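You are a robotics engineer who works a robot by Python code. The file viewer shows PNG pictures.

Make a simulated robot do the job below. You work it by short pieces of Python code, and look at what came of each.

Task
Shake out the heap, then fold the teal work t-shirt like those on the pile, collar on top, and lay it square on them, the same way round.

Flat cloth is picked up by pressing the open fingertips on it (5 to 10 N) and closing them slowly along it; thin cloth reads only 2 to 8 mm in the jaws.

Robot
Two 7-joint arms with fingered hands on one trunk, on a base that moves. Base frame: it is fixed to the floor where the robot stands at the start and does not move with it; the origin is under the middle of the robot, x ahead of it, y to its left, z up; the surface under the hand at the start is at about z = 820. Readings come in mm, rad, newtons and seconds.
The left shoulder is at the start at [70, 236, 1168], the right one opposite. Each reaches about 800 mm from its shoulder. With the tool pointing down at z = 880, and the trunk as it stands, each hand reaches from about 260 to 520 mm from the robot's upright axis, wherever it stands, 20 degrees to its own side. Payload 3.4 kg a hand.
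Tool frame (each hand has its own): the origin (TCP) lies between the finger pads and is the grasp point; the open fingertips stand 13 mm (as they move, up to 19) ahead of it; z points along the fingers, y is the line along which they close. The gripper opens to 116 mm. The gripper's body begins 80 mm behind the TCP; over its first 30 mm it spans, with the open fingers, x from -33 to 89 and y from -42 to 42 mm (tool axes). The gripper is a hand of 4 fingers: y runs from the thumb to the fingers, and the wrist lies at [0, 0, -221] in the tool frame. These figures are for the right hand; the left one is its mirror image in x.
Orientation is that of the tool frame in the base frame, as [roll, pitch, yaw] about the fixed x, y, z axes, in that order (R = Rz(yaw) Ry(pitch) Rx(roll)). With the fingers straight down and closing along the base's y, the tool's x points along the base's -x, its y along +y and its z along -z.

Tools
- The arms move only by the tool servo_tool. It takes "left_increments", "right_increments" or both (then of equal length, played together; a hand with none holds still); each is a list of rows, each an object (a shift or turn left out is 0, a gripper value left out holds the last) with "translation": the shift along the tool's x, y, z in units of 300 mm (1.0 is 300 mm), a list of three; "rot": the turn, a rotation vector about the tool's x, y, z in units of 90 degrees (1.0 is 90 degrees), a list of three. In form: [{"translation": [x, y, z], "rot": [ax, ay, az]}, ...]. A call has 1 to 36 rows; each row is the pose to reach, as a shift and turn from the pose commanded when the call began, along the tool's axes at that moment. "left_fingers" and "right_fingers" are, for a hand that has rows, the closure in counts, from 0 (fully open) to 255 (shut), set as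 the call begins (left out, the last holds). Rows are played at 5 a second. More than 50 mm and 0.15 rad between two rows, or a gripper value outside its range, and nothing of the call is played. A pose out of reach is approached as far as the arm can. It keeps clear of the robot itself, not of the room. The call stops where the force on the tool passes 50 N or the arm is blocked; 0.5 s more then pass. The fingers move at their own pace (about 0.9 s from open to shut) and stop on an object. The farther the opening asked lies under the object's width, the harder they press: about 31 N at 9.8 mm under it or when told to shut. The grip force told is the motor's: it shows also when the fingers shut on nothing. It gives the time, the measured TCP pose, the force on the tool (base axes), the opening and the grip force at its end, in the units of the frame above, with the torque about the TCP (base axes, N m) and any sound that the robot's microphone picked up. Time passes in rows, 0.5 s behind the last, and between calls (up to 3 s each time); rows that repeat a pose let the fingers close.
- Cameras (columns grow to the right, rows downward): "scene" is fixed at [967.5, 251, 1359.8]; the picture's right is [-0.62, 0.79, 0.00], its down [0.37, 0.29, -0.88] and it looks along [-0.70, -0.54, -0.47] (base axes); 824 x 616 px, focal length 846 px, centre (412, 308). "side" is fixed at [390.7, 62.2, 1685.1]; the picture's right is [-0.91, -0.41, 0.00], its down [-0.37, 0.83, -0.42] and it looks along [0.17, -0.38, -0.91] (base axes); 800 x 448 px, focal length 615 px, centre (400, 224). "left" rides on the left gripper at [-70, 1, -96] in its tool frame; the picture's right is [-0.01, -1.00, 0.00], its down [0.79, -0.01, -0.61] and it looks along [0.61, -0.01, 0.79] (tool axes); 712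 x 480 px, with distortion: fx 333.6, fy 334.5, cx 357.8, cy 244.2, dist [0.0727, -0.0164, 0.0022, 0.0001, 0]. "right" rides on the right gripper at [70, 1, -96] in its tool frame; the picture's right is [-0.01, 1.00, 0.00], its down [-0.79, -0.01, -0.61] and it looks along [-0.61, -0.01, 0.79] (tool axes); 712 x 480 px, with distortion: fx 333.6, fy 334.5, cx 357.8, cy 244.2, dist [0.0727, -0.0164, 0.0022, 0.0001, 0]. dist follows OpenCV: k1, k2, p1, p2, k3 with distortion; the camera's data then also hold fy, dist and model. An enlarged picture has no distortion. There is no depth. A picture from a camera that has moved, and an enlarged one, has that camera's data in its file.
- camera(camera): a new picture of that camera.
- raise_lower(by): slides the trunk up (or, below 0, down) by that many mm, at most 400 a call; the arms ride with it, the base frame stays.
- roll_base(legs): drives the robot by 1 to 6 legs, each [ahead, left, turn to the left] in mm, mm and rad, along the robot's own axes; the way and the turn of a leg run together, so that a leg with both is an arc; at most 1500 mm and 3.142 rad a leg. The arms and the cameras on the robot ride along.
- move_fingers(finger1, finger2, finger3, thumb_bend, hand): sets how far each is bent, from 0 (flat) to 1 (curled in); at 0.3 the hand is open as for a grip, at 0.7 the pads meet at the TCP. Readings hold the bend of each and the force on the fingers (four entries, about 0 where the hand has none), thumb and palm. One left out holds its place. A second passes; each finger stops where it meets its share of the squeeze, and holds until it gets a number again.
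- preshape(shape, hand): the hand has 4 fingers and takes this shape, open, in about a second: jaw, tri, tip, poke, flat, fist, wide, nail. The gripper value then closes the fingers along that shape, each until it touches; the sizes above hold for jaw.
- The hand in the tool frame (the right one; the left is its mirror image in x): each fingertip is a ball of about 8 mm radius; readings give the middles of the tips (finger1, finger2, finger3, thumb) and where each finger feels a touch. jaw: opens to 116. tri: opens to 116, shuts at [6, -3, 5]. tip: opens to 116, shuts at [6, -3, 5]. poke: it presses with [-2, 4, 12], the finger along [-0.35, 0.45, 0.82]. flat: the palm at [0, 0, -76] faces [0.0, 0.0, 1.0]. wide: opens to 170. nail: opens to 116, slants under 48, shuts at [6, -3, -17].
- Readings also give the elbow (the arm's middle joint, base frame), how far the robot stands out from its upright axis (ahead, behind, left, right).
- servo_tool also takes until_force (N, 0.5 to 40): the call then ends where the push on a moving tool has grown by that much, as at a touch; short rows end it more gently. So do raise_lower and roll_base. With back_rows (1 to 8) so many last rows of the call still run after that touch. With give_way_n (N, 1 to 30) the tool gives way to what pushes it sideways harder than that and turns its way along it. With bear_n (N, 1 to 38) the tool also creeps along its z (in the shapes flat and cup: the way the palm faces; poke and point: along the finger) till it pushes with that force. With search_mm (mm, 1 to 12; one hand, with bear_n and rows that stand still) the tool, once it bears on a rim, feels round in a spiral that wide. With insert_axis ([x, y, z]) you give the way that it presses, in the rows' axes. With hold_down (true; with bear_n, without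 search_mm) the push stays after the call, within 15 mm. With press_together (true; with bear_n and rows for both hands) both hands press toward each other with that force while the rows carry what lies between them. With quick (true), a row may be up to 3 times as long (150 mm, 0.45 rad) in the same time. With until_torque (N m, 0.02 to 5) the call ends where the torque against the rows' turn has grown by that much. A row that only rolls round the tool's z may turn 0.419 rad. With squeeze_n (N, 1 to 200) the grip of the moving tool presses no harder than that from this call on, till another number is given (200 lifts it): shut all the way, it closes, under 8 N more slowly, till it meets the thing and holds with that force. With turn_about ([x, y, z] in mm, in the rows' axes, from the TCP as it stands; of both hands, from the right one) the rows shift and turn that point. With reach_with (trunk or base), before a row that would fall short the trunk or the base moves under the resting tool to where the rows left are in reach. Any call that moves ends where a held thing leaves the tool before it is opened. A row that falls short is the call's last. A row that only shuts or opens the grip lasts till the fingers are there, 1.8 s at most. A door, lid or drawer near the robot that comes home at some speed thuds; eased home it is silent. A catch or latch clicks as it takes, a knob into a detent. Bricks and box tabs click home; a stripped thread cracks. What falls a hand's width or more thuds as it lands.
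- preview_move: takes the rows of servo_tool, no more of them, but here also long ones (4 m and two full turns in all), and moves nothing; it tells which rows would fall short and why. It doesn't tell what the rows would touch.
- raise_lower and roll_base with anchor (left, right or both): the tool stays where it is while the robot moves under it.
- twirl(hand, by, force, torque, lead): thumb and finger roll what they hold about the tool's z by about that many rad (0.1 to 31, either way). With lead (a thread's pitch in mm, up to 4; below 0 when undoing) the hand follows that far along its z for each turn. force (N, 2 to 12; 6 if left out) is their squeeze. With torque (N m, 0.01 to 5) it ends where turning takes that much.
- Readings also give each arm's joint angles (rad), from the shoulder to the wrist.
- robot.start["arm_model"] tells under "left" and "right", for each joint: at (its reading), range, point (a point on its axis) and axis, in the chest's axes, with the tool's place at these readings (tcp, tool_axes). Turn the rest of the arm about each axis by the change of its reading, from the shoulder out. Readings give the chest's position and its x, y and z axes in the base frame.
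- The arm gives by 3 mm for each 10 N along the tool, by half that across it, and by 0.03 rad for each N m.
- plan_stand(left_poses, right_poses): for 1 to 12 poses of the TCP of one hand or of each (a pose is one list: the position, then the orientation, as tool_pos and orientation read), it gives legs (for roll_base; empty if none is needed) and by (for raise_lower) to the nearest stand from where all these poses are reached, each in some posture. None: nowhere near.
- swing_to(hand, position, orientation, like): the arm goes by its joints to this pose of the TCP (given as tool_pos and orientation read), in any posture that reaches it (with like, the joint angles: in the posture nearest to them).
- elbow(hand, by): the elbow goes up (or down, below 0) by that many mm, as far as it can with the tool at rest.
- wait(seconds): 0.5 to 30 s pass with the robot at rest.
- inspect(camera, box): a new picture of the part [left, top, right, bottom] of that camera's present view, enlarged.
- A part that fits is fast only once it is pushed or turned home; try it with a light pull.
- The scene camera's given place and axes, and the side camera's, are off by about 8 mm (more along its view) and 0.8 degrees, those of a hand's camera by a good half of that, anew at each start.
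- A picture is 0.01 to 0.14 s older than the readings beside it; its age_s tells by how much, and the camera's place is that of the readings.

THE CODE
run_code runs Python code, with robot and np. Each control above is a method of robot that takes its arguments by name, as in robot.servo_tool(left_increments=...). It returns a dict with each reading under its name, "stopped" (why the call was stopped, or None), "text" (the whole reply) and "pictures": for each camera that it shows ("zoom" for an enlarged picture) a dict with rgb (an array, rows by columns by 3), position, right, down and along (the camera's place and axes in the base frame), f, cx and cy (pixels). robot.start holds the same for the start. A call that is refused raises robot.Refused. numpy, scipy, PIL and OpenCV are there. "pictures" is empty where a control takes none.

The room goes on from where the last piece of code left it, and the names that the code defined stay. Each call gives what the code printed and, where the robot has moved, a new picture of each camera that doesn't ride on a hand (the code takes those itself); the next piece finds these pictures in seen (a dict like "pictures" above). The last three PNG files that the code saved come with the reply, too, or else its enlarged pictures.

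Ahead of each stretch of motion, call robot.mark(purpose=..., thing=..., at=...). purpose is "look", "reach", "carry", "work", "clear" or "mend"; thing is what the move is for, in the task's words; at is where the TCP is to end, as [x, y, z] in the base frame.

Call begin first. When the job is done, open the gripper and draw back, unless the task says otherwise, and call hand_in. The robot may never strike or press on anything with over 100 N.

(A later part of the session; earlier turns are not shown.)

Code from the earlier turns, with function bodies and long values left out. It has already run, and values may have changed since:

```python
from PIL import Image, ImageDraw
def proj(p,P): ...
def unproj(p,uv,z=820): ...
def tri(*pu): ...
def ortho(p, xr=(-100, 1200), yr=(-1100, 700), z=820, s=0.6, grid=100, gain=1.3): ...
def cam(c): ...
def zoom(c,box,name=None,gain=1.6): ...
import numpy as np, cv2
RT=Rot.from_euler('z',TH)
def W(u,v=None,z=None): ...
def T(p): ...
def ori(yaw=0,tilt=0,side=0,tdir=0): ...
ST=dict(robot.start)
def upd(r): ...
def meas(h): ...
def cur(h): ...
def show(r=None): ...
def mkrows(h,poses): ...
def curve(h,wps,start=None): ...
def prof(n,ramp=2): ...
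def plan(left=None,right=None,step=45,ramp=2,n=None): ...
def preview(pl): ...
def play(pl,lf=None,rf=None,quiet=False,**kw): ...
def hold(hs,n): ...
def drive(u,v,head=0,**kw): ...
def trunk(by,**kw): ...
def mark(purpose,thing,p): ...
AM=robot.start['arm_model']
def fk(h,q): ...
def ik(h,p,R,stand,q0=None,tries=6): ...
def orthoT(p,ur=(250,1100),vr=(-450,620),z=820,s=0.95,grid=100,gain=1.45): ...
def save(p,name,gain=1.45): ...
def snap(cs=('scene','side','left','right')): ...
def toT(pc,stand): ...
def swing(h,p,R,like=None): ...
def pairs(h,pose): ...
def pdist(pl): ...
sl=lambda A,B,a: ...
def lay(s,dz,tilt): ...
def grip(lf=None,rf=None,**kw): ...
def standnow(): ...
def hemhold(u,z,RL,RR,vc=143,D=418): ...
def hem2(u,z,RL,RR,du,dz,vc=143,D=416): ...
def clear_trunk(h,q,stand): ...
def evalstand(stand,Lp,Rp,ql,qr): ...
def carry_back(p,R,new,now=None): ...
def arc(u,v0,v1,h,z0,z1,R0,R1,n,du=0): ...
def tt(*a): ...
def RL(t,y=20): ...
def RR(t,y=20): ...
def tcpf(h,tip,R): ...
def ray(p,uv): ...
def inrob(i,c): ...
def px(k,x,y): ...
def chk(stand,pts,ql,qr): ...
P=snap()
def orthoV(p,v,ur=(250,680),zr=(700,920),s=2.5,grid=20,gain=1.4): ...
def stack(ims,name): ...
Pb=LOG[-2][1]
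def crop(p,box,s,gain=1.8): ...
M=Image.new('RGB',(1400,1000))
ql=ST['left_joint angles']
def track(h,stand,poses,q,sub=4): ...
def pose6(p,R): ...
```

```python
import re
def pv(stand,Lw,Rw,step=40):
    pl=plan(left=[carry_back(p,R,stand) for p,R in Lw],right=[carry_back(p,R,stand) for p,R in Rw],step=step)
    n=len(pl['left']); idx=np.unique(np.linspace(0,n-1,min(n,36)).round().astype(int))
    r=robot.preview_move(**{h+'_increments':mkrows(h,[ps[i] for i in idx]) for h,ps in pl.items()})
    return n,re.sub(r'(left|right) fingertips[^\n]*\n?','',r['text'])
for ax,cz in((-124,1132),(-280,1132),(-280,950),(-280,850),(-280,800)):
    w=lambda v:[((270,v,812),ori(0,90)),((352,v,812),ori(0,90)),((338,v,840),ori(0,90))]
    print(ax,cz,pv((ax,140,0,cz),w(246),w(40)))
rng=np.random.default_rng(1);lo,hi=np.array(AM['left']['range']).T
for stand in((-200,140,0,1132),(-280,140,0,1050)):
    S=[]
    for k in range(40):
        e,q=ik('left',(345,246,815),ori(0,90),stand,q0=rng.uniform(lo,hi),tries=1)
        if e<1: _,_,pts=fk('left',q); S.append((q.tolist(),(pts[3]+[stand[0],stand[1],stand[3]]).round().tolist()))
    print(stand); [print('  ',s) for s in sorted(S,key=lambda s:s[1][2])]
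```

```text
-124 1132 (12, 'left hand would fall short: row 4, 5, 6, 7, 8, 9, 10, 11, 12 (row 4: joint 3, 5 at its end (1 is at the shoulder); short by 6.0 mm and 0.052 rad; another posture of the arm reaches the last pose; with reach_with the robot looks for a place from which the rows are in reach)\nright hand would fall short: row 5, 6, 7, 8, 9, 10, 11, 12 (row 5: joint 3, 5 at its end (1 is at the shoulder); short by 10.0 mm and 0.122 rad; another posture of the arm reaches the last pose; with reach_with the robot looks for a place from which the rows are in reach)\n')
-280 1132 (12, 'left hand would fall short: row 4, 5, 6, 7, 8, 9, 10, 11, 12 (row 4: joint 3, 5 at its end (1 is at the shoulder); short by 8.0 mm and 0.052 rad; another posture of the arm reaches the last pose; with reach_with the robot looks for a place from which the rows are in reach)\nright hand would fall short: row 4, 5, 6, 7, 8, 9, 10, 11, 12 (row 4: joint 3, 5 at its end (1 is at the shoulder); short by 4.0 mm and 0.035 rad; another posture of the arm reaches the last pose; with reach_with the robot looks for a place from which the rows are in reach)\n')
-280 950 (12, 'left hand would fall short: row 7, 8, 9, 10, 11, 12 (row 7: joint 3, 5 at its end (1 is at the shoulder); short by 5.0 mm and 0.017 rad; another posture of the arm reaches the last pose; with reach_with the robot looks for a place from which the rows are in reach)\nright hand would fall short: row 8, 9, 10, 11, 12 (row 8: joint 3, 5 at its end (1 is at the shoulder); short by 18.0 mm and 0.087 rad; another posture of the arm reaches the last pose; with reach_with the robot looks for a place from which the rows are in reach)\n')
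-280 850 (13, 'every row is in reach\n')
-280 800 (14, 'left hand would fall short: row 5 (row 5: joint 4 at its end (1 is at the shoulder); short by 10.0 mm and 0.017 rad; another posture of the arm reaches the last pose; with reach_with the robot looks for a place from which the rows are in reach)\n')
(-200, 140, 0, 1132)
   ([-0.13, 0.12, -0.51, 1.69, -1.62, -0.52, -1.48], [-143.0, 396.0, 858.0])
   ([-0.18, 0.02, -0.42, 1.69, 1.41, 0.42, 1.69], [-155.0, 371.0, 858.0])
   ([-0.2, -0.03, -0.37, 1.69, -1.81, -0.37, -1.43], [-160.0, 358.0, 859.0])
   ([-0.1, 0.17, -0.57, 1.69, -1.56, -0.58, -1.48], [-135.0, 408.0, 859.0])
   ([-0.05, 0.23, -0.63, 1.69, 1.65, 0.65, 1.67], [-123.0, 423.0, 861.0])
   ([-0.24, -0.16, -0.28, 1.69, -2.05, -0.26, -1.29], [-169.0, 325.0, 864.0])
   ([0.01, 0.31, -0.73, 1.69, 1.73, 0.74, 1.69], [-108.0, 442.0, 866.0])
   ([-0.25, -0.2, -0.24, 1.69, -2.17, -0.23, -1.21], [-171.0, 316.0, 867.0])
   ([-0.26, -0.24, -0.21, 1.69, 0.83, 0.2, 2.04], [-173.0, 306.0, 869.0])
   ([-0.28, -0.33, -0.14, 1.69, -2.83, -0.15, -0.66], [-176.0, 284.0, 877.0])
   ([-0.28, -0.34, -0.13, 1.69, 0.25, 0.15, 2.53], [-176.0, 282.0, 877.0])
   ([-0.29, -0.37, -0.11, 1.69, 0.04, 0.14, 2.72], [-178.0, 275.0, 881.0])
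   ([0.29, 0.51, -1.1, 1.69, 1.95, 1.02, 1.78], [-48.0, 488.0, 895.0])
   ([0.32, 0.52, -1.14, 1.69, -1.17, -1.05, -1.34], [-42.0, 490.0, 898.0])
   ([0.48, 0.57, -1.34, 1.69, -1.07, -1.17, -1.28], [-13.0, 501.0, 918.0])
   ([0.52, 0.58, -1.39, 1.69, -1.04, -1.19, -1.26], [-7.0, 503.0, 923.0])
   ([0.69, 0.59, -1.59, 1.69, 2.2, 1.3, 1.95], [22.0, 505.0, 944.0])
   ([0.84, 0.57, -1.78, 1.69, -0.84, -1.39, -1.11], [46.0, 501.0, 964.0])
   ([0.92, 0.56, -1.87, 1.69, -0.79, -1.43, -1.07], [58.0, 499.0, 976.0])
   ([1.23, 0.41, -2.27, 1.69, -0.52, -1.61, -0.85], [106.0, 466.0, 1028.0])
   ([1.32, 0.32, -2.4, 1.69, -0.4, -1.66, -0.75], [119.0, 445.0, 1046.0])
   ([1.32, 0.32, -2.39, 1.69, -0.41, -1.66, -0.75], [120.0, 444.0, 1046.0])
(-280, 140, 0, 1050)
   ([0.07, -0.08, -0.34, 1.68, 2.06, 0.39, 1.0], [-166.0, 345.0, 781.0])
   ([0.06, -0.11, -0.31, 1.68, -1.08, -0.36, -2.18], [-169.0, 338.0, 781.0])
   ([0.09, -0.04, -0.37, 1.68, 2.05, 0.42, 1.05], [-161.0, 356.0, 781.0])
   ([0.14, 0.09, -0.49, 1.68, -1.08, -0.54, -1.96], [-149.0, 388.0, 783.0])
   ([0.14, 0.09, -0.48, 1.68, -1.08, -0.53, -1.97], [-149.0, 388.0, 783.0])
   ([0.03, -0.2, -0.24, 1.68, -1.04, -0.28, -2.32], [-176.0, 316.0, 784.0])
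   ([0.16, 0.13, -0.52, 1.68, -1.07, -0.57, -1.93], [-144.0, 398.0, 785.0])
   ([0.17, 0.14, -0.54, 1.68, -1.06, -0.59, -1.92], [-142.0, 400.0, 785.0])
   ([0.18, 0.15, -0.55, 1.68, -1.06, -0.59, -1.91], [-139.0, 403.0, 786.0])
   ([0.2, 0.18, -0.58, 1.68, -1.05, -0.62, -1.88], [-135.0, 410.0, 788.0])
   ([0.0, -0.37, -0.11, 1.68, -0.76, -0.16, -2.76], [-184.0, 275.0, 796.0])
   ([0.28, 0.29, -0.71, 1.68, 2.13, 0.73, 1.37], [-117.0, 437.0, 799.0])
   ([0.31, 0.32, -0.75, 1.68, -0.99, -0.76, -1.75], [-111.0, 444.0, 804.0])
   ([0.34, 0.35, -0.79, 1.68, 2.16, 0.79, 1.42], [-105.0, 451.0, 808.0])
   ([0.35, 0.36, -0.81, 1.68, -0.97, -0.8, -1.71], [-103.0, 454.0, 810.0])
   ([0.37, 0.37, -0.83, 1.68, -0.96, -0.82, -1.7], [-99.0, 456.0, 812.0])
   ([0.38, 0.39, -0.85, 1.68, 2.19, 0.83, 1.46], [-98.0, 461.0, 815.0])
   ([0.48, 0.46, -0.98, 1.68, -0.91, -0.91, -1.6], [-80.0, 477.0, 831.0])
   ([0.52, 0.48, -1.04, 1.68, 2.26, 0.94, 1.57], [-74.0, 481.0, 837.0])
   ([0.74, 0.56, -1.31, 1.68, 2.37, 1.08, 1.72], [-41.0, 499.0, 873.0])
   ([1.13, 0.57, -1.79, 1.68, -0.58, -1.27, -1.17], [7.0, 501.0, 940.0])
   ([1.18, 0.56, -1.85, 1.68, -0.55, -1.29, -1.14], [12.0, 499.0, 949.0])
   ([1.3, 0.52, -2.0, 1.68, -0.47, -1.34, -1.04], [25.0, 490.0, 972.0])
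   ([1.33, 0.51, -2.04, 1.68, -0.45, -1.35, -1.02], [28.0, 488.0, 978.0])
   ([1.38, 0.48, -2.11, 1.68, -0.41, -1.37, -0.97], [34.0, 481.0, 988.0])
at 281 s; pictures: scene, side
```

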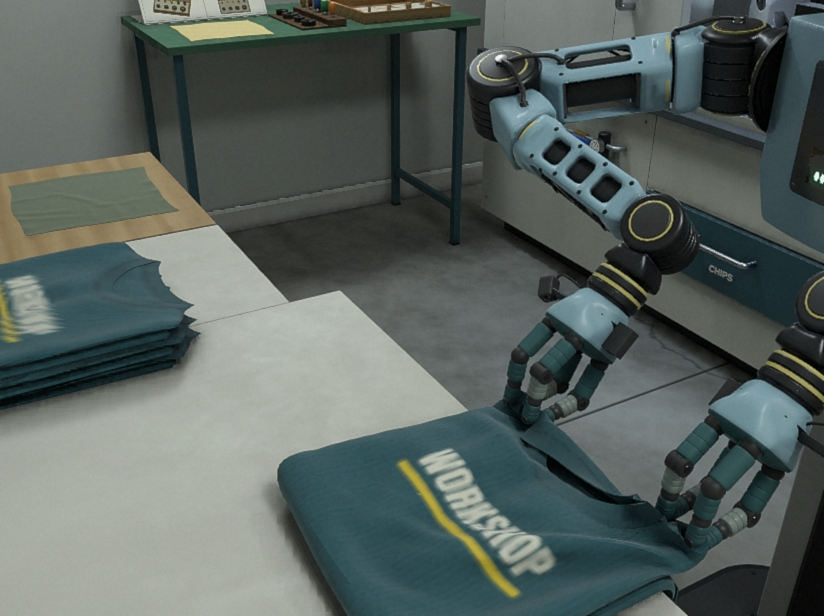

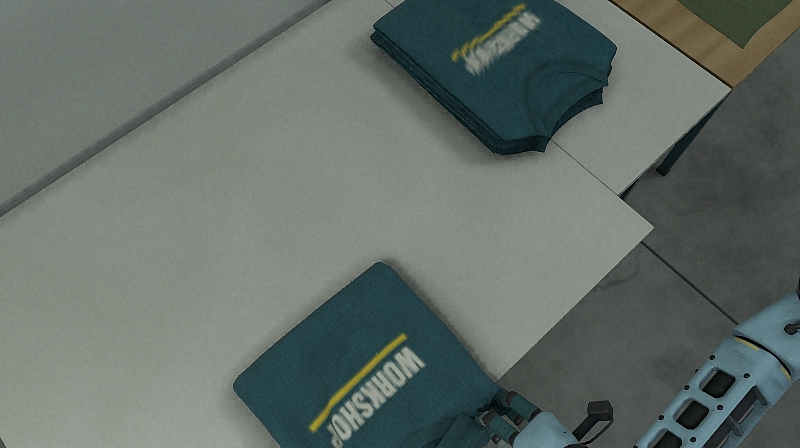

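```python
def body(h,q,stand):
    p,R,pts=fk(h,q); o=np.array([stand[0]+4,stand[1],stand[3]]); s=1 if h=='right' else -1
    loc=np.array([[19,58,8],[-19,58,8],[19,-58,8],[-19,-58,8],[0,0,0],[0,55,-45],[0,-55,-45],[0,0,-100],[s*80,0,-96],[0,0,-160],[0,0,-221]])
    return o+p+loc@R.T, p+o, R
stand=(-260,140,0,1133)
qe={}
for h,v in(('left',246),('right',40)):
    for seed in([0.3,0.45,-1.0,1.7,-1.1,-0.95,-1.4],[0.8,0.57,-1.7,1.7,-0.85,-1.35,-1.15]):
        e,q=ik(h,(255,v,812),ori(0,90),stand,q0=seed,tries=1); q0=np.array(ST[h+'_joint angles'])
        oth='right' if h=='left' else 'left'; B=body(oth,ST[oth+'_joint angles'],stand)[0]
        print(h,e,q)
        for a in np.linspace(0,1,6):
            A,p,R=body(h,q0+(q-q0)*a,stand); print('   ',p.round(),R[:,2].round(2),'umax',A[:,0].max().round(),'d other',np.linalg.norm(A[:,None]-B[None],axis=2).min().round())
```

```text
left 0.0 [ 0.19  0.53 -1.08  1.76 -1.26 -1.04 -1.37]
    [179. 248. 856.] [ 0.7  -0.   -0.72] umax 226.0 d other 171.0
    [106. 132. 802.] [ 0.3  -0.47 -0.83] umax 164.0 d other 41.0
    [ 67.  38. 840.] [ 0.08 -0.86 -0.51] umax 124.0 d other 31.0
    [115.  14. 907.] [ 0.27 -0.96 -0.02] umax 160.0 d other 34.0
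    [214.  91. 909.] [ 0.74 -0.65  0.2 ] umax 235.0 d other 18.0
    [255. 248. 811.] [1. 0. 0.] umax 263.0 d other 173.0
left 0.0 [ 0.75  0.6  -1.74  1.76 -0.92 -1.43 -1.15]
    [179. 248. 856.] [ 0.7  -0.   -0.72] umax 226.0 d other 171.0
    [ 93. 142. 790.] [ 0.25 -0.46 -0.85] umax 151.0 d other 50.0
    [ 46.  53. 823.] [-0.   -0.85 -0.52] umax 106.0 d other 27.0
    [102.  26. 884.] [ 0.23 -0.97 -0.06] umax 150.0 d other 27.0
    [210.  96. 884.] [ 0.74 -0.66  0.13] umax 237.0 d other 24.0
    [256. 246. 814.] [1.   0.   0.01] umax 264.0 d other 171.0
right 0.0 [ 0.19  0.51 -1.08  1.75 -1.26 -1.04 -1.37]
    [195.  39. 856.] [ 0.7  -0.   -0.71] umax 242.0 d other 171.0
    [116. 157. 802.] [ 0.3   0.47 -0.83] umax 173.0 d other 36.0
    [ 72. 253. 842.] [ 0.06  0.86 -0.5 ] umax 130.0 d other 27.0
    [118. 277. 911.] [ 0.26  0.97 -0.01] umax 164.0 d other 27.0
    [217. 199. 912.] [0.74 0.64 0.21] umax 238.0 d other 32.0
    [255.  39. 810.] [ 1. -0. -0.] umax 263.0 d other 176.0
right 0.0 [ 0.75  0.59 -1.74  1.75 -0.91 -1.43 -1.16]
    [195.  39. 856.] [ 0.7  -0.   -0.71] umax 242.0 d other 171.0
    [106. 143. 789.] [ 0.24  0.45 -0.86] umax 164.0 d other 43.0
    [ 58. 232. 822.] [-0.    0.85 -0.53] umax 116.0 d other 11.0
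    [111. 259. 883.] [ 0.24  0.97 -0.07] umax 160.0 d other 30.0
    [215. 188. 883.] [0.74 0.66 0.13] umax 243.0 d other 34.0
    [257.  37. 811.] [ 1.   -0.01 -0.  ] umax 265.0 d other 178.0
at 281 s; pictures: none, as the robot has not moved
```

```python
for ax,cz in((-270,820),(-270,790),(-300,790)):
    w=lambda v:[((316,v,854),ori(0,44)),((270,v,830),ori(0,65)),((262,v,812),ori(0,90)),((352,v,812),ori(0,90)),((338,v,840),ori(0,90)),((375,v,900),ori(0,80)),((450,v,985),ori(0,70))]
    print(ax,cz,pv((ax,140,0,cz),w(246),w(40)))
for ax,cz in((130,1040),(130,1080),(110,1080),(130,1120)):
    w=lambda v:[((850,v,1250),ori(0,70)),((910,v,1180),ori(0,70)),((770,v,1045),ori(0,62)),((630,v,902),ori(0,55)),((545,v,915),ori(0,50))]
    print(ax,cz,pv((ax,-396,0,cz),w(-293),w(-499)))
```

```text
-270 820 (25, 'every row is in reach\n')
-270 790 (26, 'every row is in reach\n')
-300 790 (26, 'every row is in reach\n')
130 1040 (32, 'left hand would fall short: row 31, 32 (row 31: joint 4 at its end (1 is at the shoulder); short by 13.0 mm and 0.017 rad; the last pose is in reach with the trunk moved by -100.0 mm; with reach_with the robot looks for a place from which the rows are in reach)\nright hand would fall short: row 31, 32 (row 31: joint 4 at its end (1 is at the shoulder); short by 9.0 mm and 0.0 rad; the last pose is in reach with the trunk moved by -100.0 mm; with reach_with the robot looks for a place from which the rows are in reach)\n')
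130 1080 (32, 'left hand would fall short: row 31, 32 (row 31: joint 4 at its end (1 is at the shoulder); short by 10.0 mm and 0.0 rad; the last pose is in reach with the trunk moved by 100.0 mm; with reach_with the robot looks for a place from which the rows are in reach)\nright hand would fall short: row 31, 32 (row 31: joint 4 at its end (1 is at the shoulder); short by 6.0 mm and 0.0 rad; the last pose is in reach with the trunk moved by 100.0 mm; with reach_with the robot looks for a place from which the rows are in reach)\n')
110 1080 (32, 'every row is in reach\n')
130 1120 (31, 'left hand would fall short: row 31 (row 31: joint 4 at its end (1 is at the shoulder); short by 12.0 mm and 0.017 rad; the last pose is in reach with the trunk moved by 50.0 mm; with reach_with the robot looks for a place from which the rows are in reach)\nright hand would fall short: row 31 (row 31: joint 4 at its end (1 is at the shoulder); short by 8.0 mm and 0.0 rad; the last pose is in reach with the trunk moved by 50.0 mm; with reach_with the robot looks for a place from which the rows are in reach)\n')
at 281 s; pictures: scene, side
```

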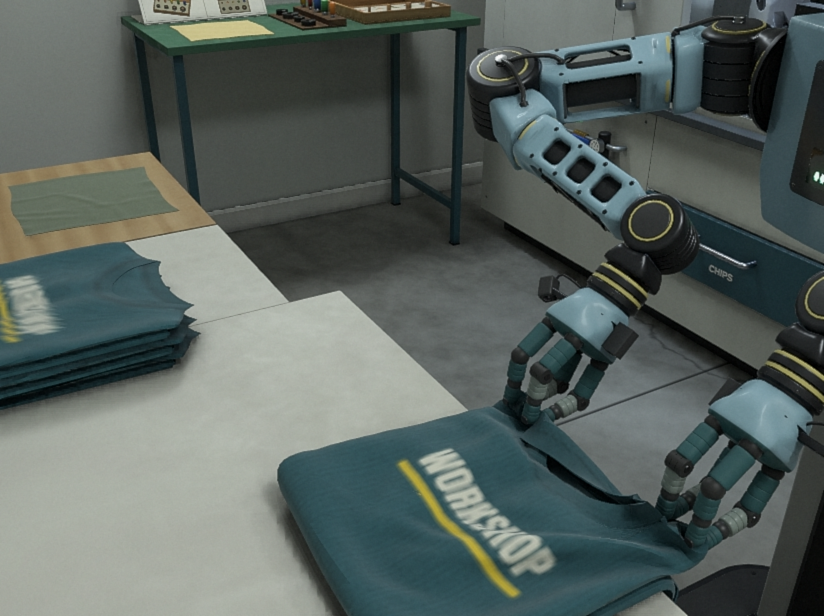

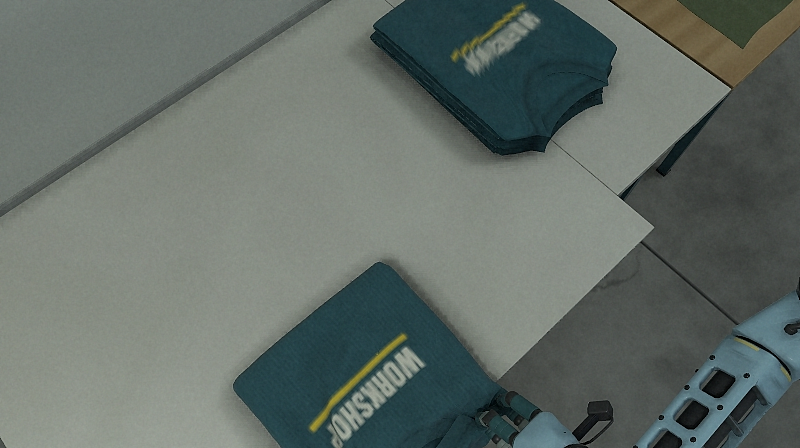

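```python
mark('reach','folded teal work t-shirt',(338,246,838))
drive(-275,142,0,anchor='both')
trunk(-325,anchor='both')
P=snap(); M=Image.new('RGB',(1424,480)); M.paste(Image.fromarray(P['left']['rgb']),(0,0)); M.paste(Image.fromarray(P['right']['rgb']),(712,0)); M.save('m.png')
```

```text
t 284.6 stop None base [-272.  139.] 0.2 chest z 1133.1
  left [315.2 247.1 853.2] z [ 0.69 -0.   -0.72] y [-0.72 -0.   -0.69] F [ 1.1  1.2 -0.5] w 0.0 g 31.2 ff [0.0, 0.0, 0.0, 0.0, 0.2, 0.0] 
     q [ 1.38  0.63 -1.72  1.8  -2.57  1.17  1.46] elb [  28.  514. 1084.]
  right [331.2  39.5 853.6] z [ 0.69 -0.   -0.72] y [-0.72  0.   -0.69] F [2.7 5.2 3.6] w 0.0 g 31.1 ff [0.1, 0.1, 0.1, 0.1, 0.0, 0.0] 
     q [ 1.46  0.57 -1.8   1.72 -2.52  1.11  1.49] elb [  38. -220. 1100.]
t 289.9 stop None base [-272.  139.] 0.2 chest z 808.3
  left [314.7 246.9 853.9] z [ 0.69 -0.   -0.72] y [-0.72 -0.   -0.69] F [ 1.6  1.2 -0.6] w 0.0 g 30.3 ff [0.1, 0.0, 0.1, 0.0, 0.1, 0.0] 
     q [ 1.91  0.55 -1.35  1.64 -1.93  1.58  1.04] elb [ 26. 496. 897.]
  right [330.9  39.5 854.8] z [ 0.69 -0.   -0.72] y [-0.72  0.   -0.69] F [2.4 5.  3.9] w 0.0 g 31.1 ff [0.0, 0.0, 0.1, 0.0, 0.0, 0.1] 
     q [ 1.99  0.52 -1.46  1.55 -1.88  1.5   1.03] elb [  24. -206.  913.]
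at 290 s; pictures: scene, side, m.png
```

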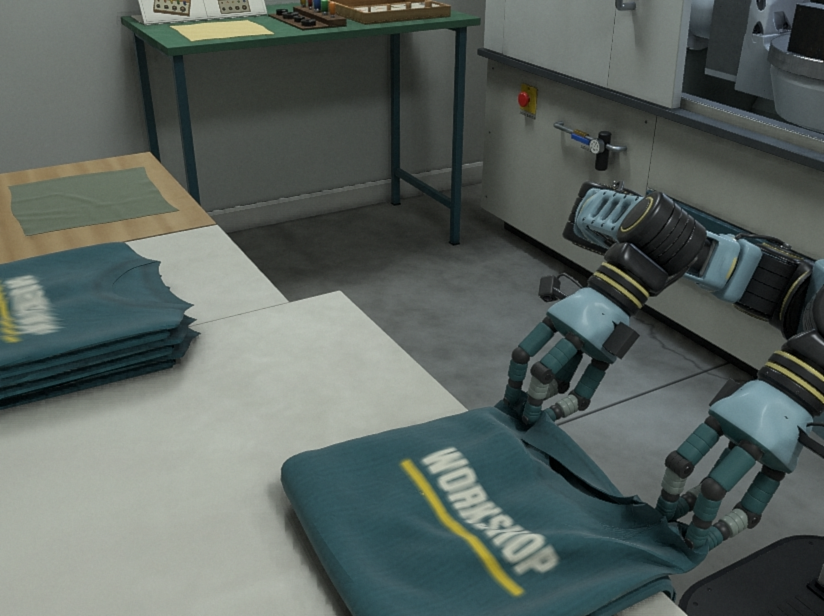

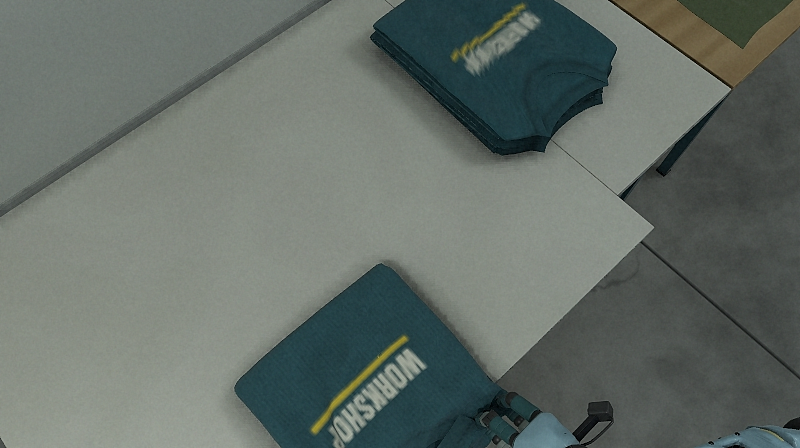

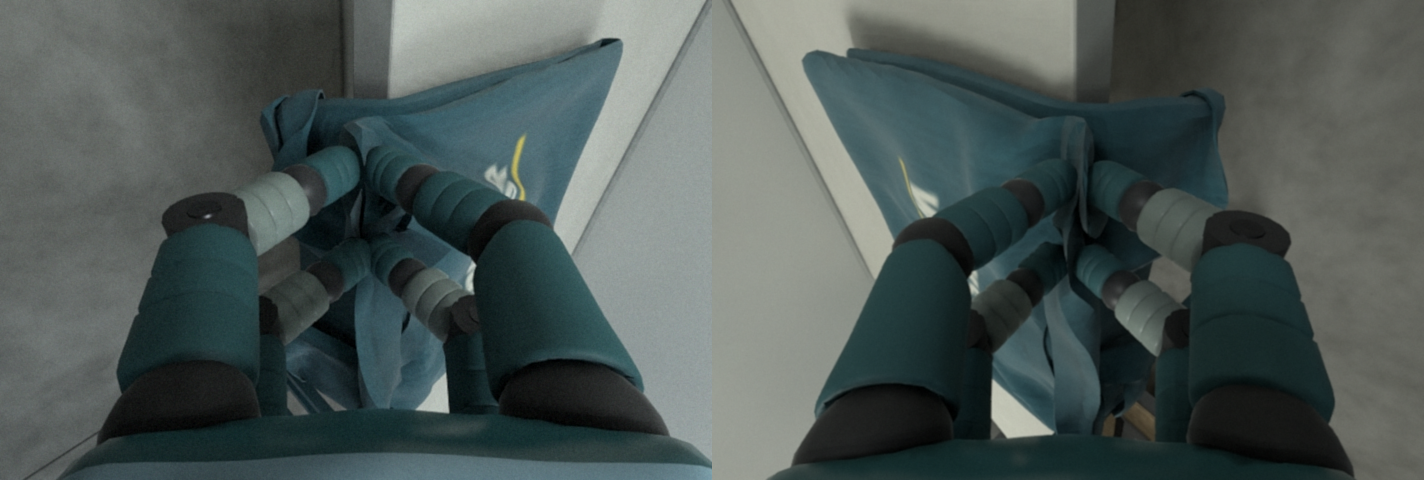

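```python
O90=ori(0,90)
pl=plan(left=[((285,246,845),ori(0,58)),((262,246,815),O90)],right=[((295,40,845),ori(0,58)),((262,40,815),O90)],step=35)
hd=hold(['left','right'],4)
pl={h:hd[h]+pl[h] for h in pl}
print('every row' in preview(pl)['text'])
play(pl,lf=30,rf=30)
P=snap(); M=Image.new('RGB',(1424,712))
M.paste(Image.fromarray(P['left']['rgb']).rotate(90,expand=True),(200,0)); M.paste(Image.fromarray(P['right']['rgb']).rotate(-90,expand=True),(712,0)); M.save('m.png')
print({k:v for k,v in ST.items() if 'tip' in k})
```

```text
14 rows; every row is in reach
left fingertips at the last pose, as now bent (base frame): [[350.0, 139.0, 804.0], [332.0, 105.0, 810.0], [335.0, 104.0, 819.0], [350.0, 138.0, 820.0]]
right fingertips at the last pose, as now bent (base frame): [[253.0, -85.0, 802.0], [269.0, -50.0, 806.0], [270.0, -51.0, 822.0], [254.0, -85.0, 819.0]]
True
t 294.2 stop None base [-272.  139.] 0.2 chest z 808.5
  left [262.1 246.3 814.9] z [ 1. -0. -0.] y [-0.  0. -1.] F [ 2.   2.3 -1.4] w 102.0 g 0.1 ff [0.1, 0.0, 0.0, 0.0, 0.0, 0.1] 
     q [ 2.3   0.6  -2.21  2.35 -2.86  1.48  2.08] elb [-16. 513. 954.]
  right [262.2  39.9 814.7] z [ 1.  0. -0.] y [-0.  0. -1.] F [1.9 8.8 5.3] w 102.0 g 0.0 ff [0.0, 0.0, 0.1, 0.1, 0.0, 0.0] 
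     q [ 2.26  0.6  -2.17  2.34 -2.86  1.5   2.06] elb [ -10. -230.  948.]
{'left_fingertips': [[-18.6, 60.2, 4.3], [18.6, 60.3, 5.6], [19.4, -59.0, 4.8], [-18.2, -58.6, 5.1]], 'right_fingertips': [[19.0, 59.2, 3.4], [-19.1, 60.1, 4.0], [-18.5, -59.9, 4.3], [18.5, -59.3, 5.4]]}
at 294 s; pictures: scene, side, m.png
```

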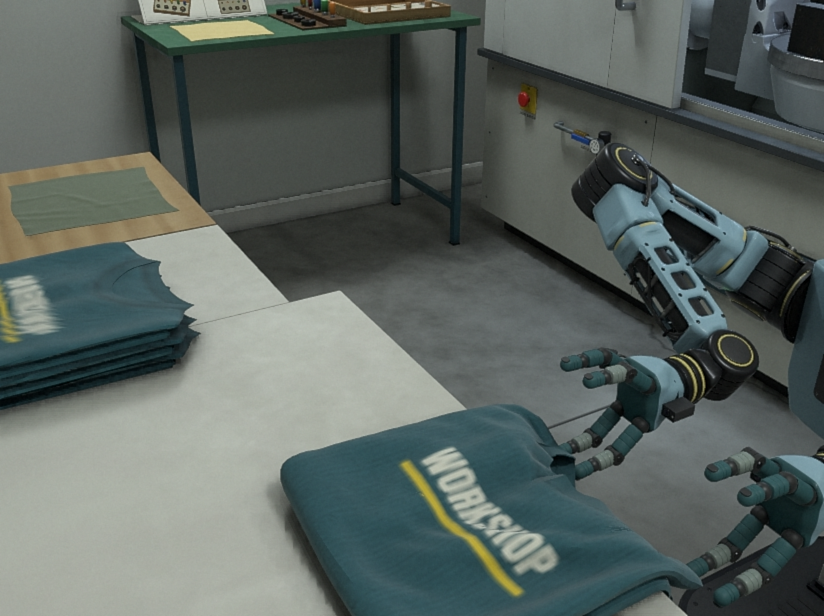

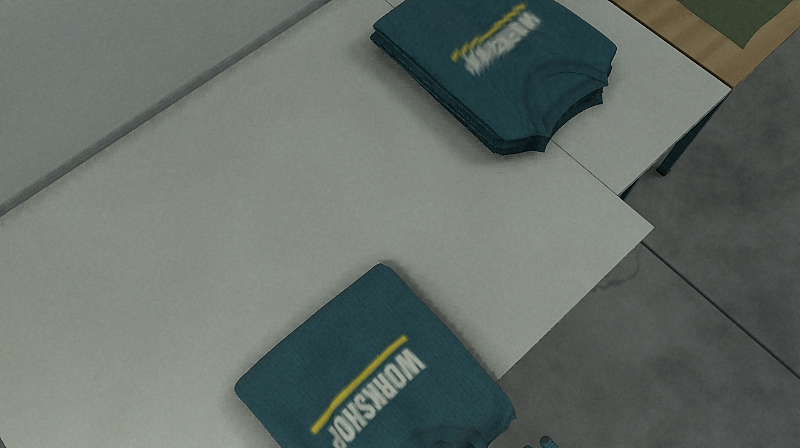

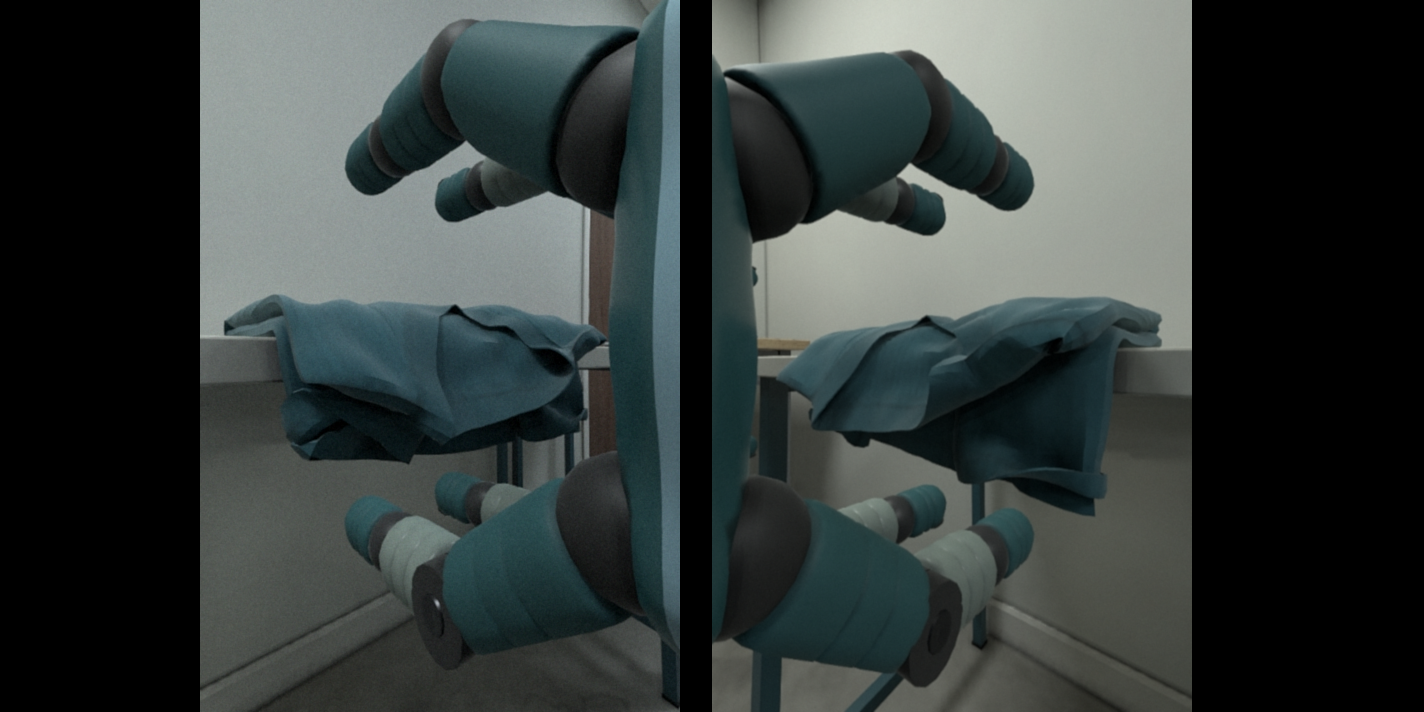

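```python
zl=robot.inspect(camera='left',box=[222,15,442,420])['pictures']['zoom']; zr=robot.inspect(camera='right',box=[282,20,532,425])['pictures']['zoom']
def br(p,g=1.7): return Image.fromarray((255*np.clip(p['rgb']/255*g,0,1)**0.75).astype(np.uint8))
print(zl['rgb'].shape,zr['rgb'].shape)
# front views on the plane u=335 from each camera
def orthoU(p,u,vr=(-30,310),zr=(720,890),s=4,grid=20,gain=1.7):
    Wd=int((vr[1]-vr[0])*s);H=int((zr[1]-zr[0])*s)
    Z,V=np.meshgrid(zr[1]-np.arange(H)/s,vr[1]-np.arange(Wd)/s,indexing='ij')
    Pp=RT.apply(np.stack([np.full_like(V,u),V,Z],-1).reshape(-1,3)).reshape(H,Wd,3)
    uv=proj(p,Pp).astype(np.float32)
    im=cv2.remap(np.ascontiguousarray(p['rgb']),uv[...,0],uv[...,1],cv2.INTER_CUBIC)
    im=(255*np.clip(im/255*gain,0,1)**0.75).astype(np.uint8); I=Image.fromarray(im);D=ImageDraw.Draw(I,'RGBA')
    for z in np.arange(np.ceil(zr[0]/grid)*grid,zr[1],grid): y=(zr[1]-z)*s;D.line([(0,y),(Wd,y)],fill=(255,0,0,50));D.text((2,y),str(int(z)),fill=(255,60,0,255))
    for v in np.arange(np.ceil(vr[0]/grid)*grid,vr[1],grid): x=(vr[1]-v)*s;D.line([(x,0),(x,H)],fill=(255,0,0,50));D.text((x+2,2),str(int(v)),fill=(255,60,0,255))
    return I
stack([orthoU(P['left'],335,zr=(740,880)),orthoU(P['right'],335,zr=(740,880))],'m.png')
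print(T(P['left']['position']),T(P['right']['position']))
zoom('scene',[480,390,740,616],'z1.png',1.6)
orthoT(P['side'],(260,660),(-60,340),835,2.2,50).save('o1.png')
```

```text
(481, 712, 3) (481, 712, 3)
[165.26868323 315.99574735 814.8       ] [167.16954314 -29.63770985 814.9       ]
at 294 s; pictures: m.png, z1.png, o1.png
```

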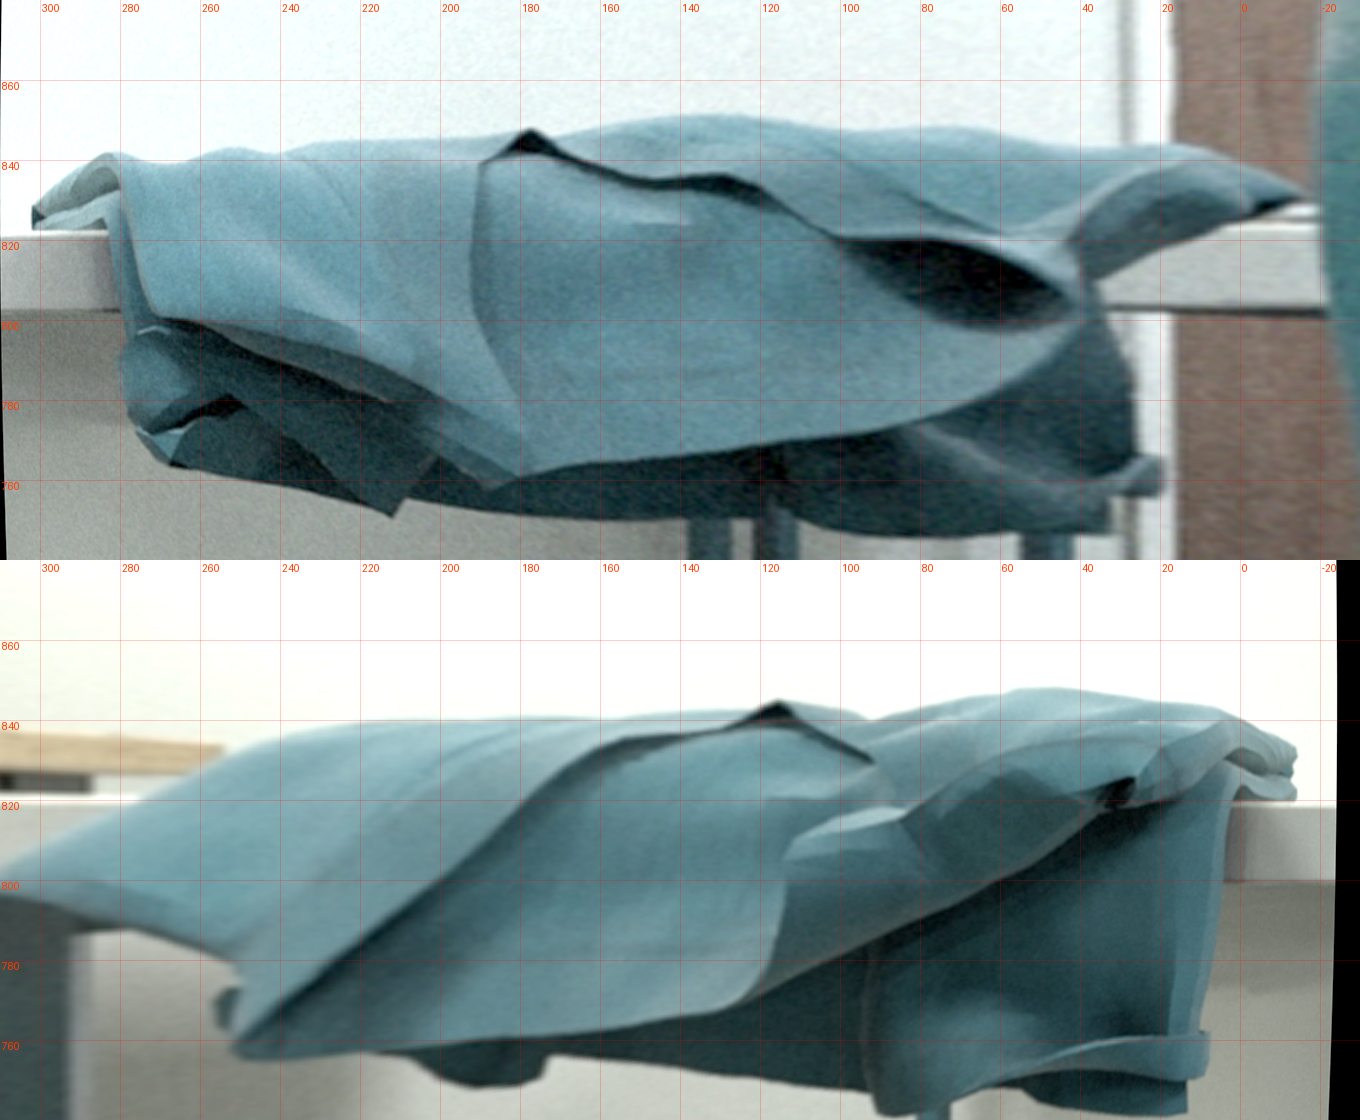

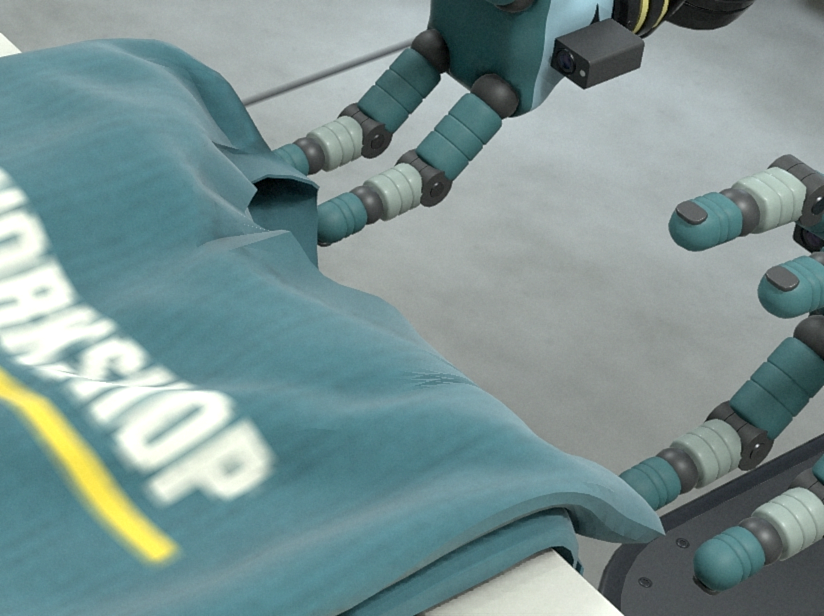

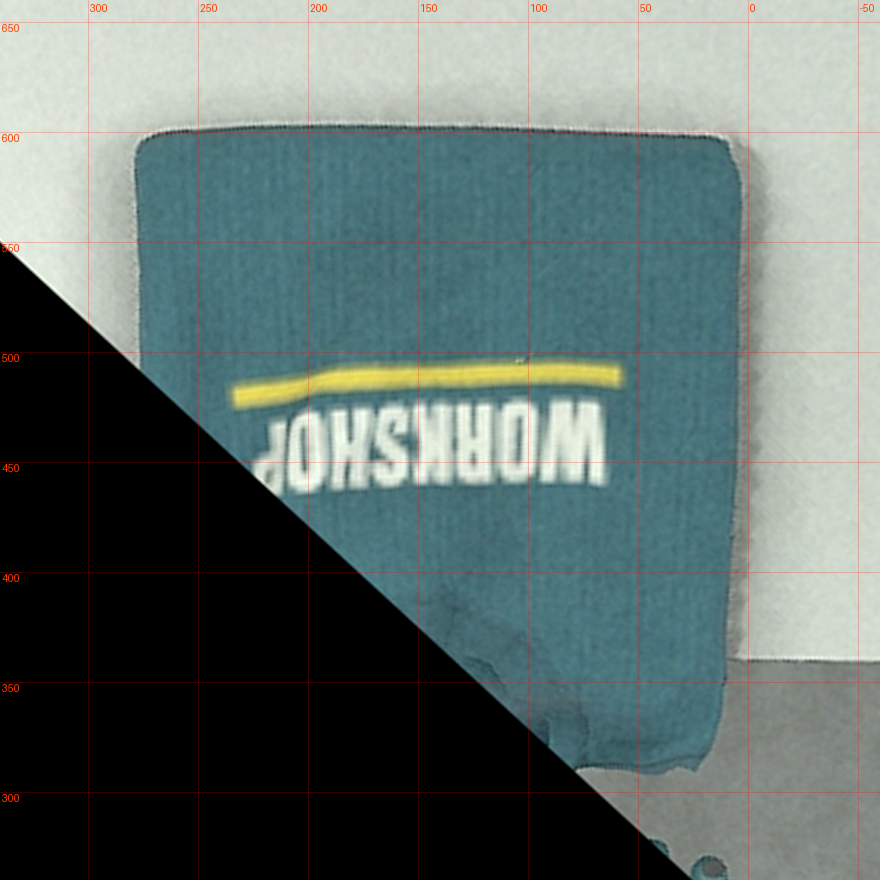

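```python
mark('mend','teal work t-shirt (half fold)',(317,250,828))
pl=plan(left=[((317,249,817),O90)],right=[((326,41,822),O90)],n=3,ramp=1)
p2={'left':[(W(317,249,z),O90) for z in(819,822,825,828,828,828,828)],'right':[(W(326,41,z),O90) for z in(824,827,829,831,831,831,831)]}
print('every row' in preview({h:pl[h]+p2[h] for h in pl})['text'])
play(pl,quiet=True)
def hands(name,P,g=1.5):
    M=Image.new('RGB',(960,712)); M.paste(br(P['left'],g).rotate(90,expand=True),(0,0)); M.paste(br(P['right'],g).rotate(-90,expand=True),(480,0)); M.save(name)
P=snap(); hands('h0.png',P,1.3)
play(p2,lf=255,rf=255)
P=snap(); hands('h1.png',P,1.3)
```

```text
10 rows; every row is in reach
left fingertips at the last pose, as now bent (base frame): [[401.0, 121.0, 767.0], [387.0, 85.0, 767.0], [386.0, 86.0, 886.0], [401.0, 120.0, 886.0]]
right fingertips at the last pose, as now bent (base frame): [[313.0, -109.0, 771.0], [328.0, -74.0, 770.0], [328.0, -74.0, 889.0], [314.0, -109.0, 889.0]]
True
t 297.6 stop None base [-272.  139.] 0.2 chest z 808.5
  left [317.6 249.6 827.4] z [ 1.  0. -0.] y [-0.  0. -1.] F [ 2.6  2.2 -1.6] w 52.2 g 0.1 ff [0.0, 0.1, 0.0, 0.0, 0.0, 0.0] 
     q [ 2.35  0.53 -2.29  2.15 -2.83  1.29  2.12] elb [-17. 497. 969.]
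  right [325.8  41.1 830. ] z [ 1.  0. -0.] y [-0.  0. -1.] F [1.9 7.6 5.9] w 50.9 g 0.1 ff [0.0, 0.0, 0.1, 0.0, 0.1, 0.0] 
     q [ 2.28  0.53 -2.21  2.1  -2.84  1.3   2.06] elb [  -7. -215.  956.]
at 298 s; pictures: scene, side, h0.png, h1.png
```

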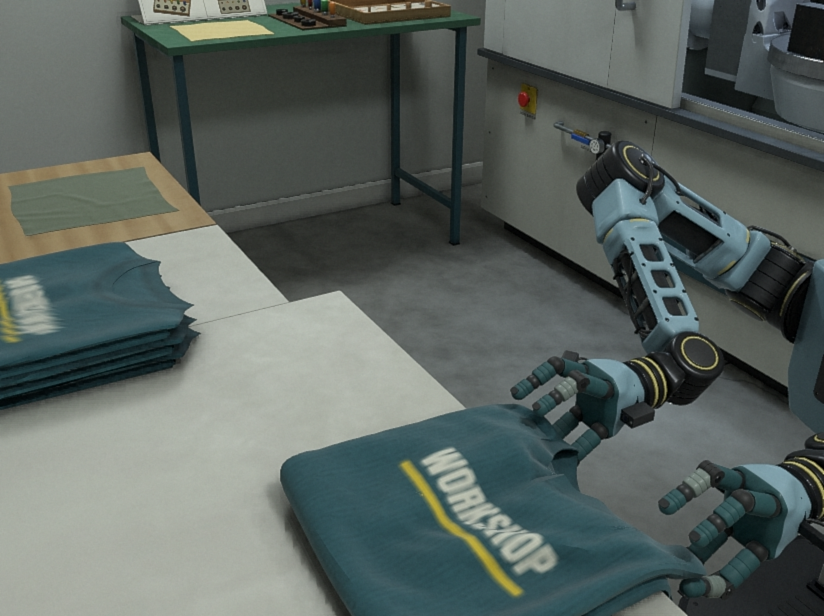

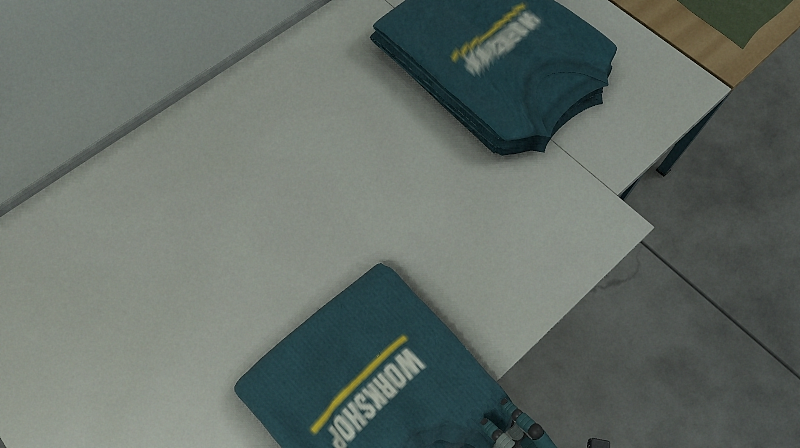

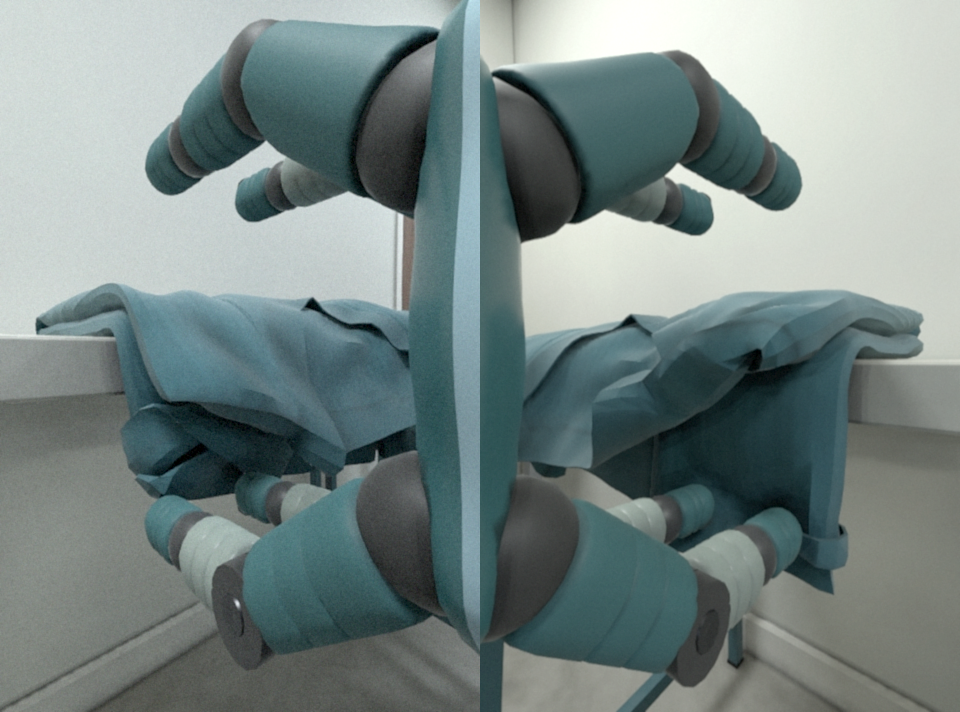

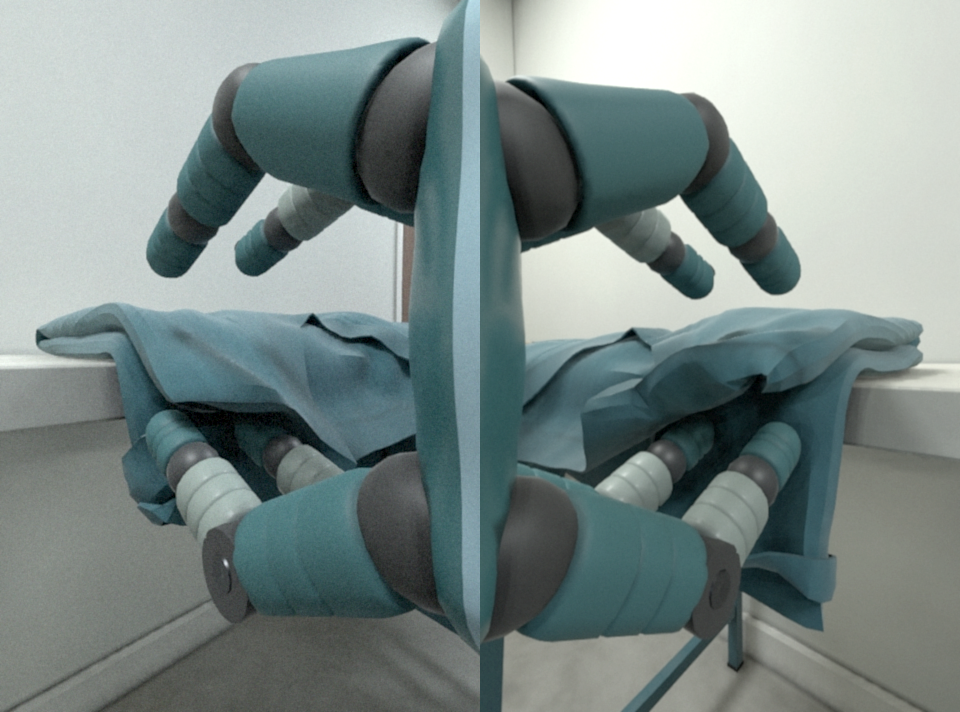

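```python
p2={'left':[(W(u,249,828),O90) for u in(319,321,322,323,323,323,323,323,323)],'right':[(W(u,41,831),O90) for u in(326,327,327,327,327,327,327,327,327)]}
play(p2,lf=255,rf=255)
P=snap(); hands('h1.png',P,1.3); zoom('scene',[480,370,760,616],'z1.png',1.6)
orthoT(P['side'],(260,660),(-60,340),835,2.2,50).save('o1.png')
```

```text
t 302.9 stop None base [-272.  139.] 0.2 chest z 808.5
  left [323.  249.1 827.6] z [ 1.  0. -0.] y [-0.  0. -1.] F [ 1.9  1.8 -1.5] w 0.0 g 31.0 ff [0.0, 0.0, 0.1, 0.0, 0.1, 0.0] 
     q [ 2.35  0.52 -2.29  2.13 -2.83  1.28  2.11] elb [-15. 496. 968.]
  right [326.6  41.2 830.4] z [ 1.  0. -0.] y [-0.  0. -1.] F [1.5 8.5 6.5] w 0.0 g 30.8 ff [0.0, 0.1, 0.0, 0.0, 0.0, 0.0] 
     q [ 2.28  0.53 -2.21  2.1  -2.84  1.3   2.06] elb [  -7. -215.  956.]
at 304 s; pictures: scene, side, h1.png, z1.png, o1.png
```

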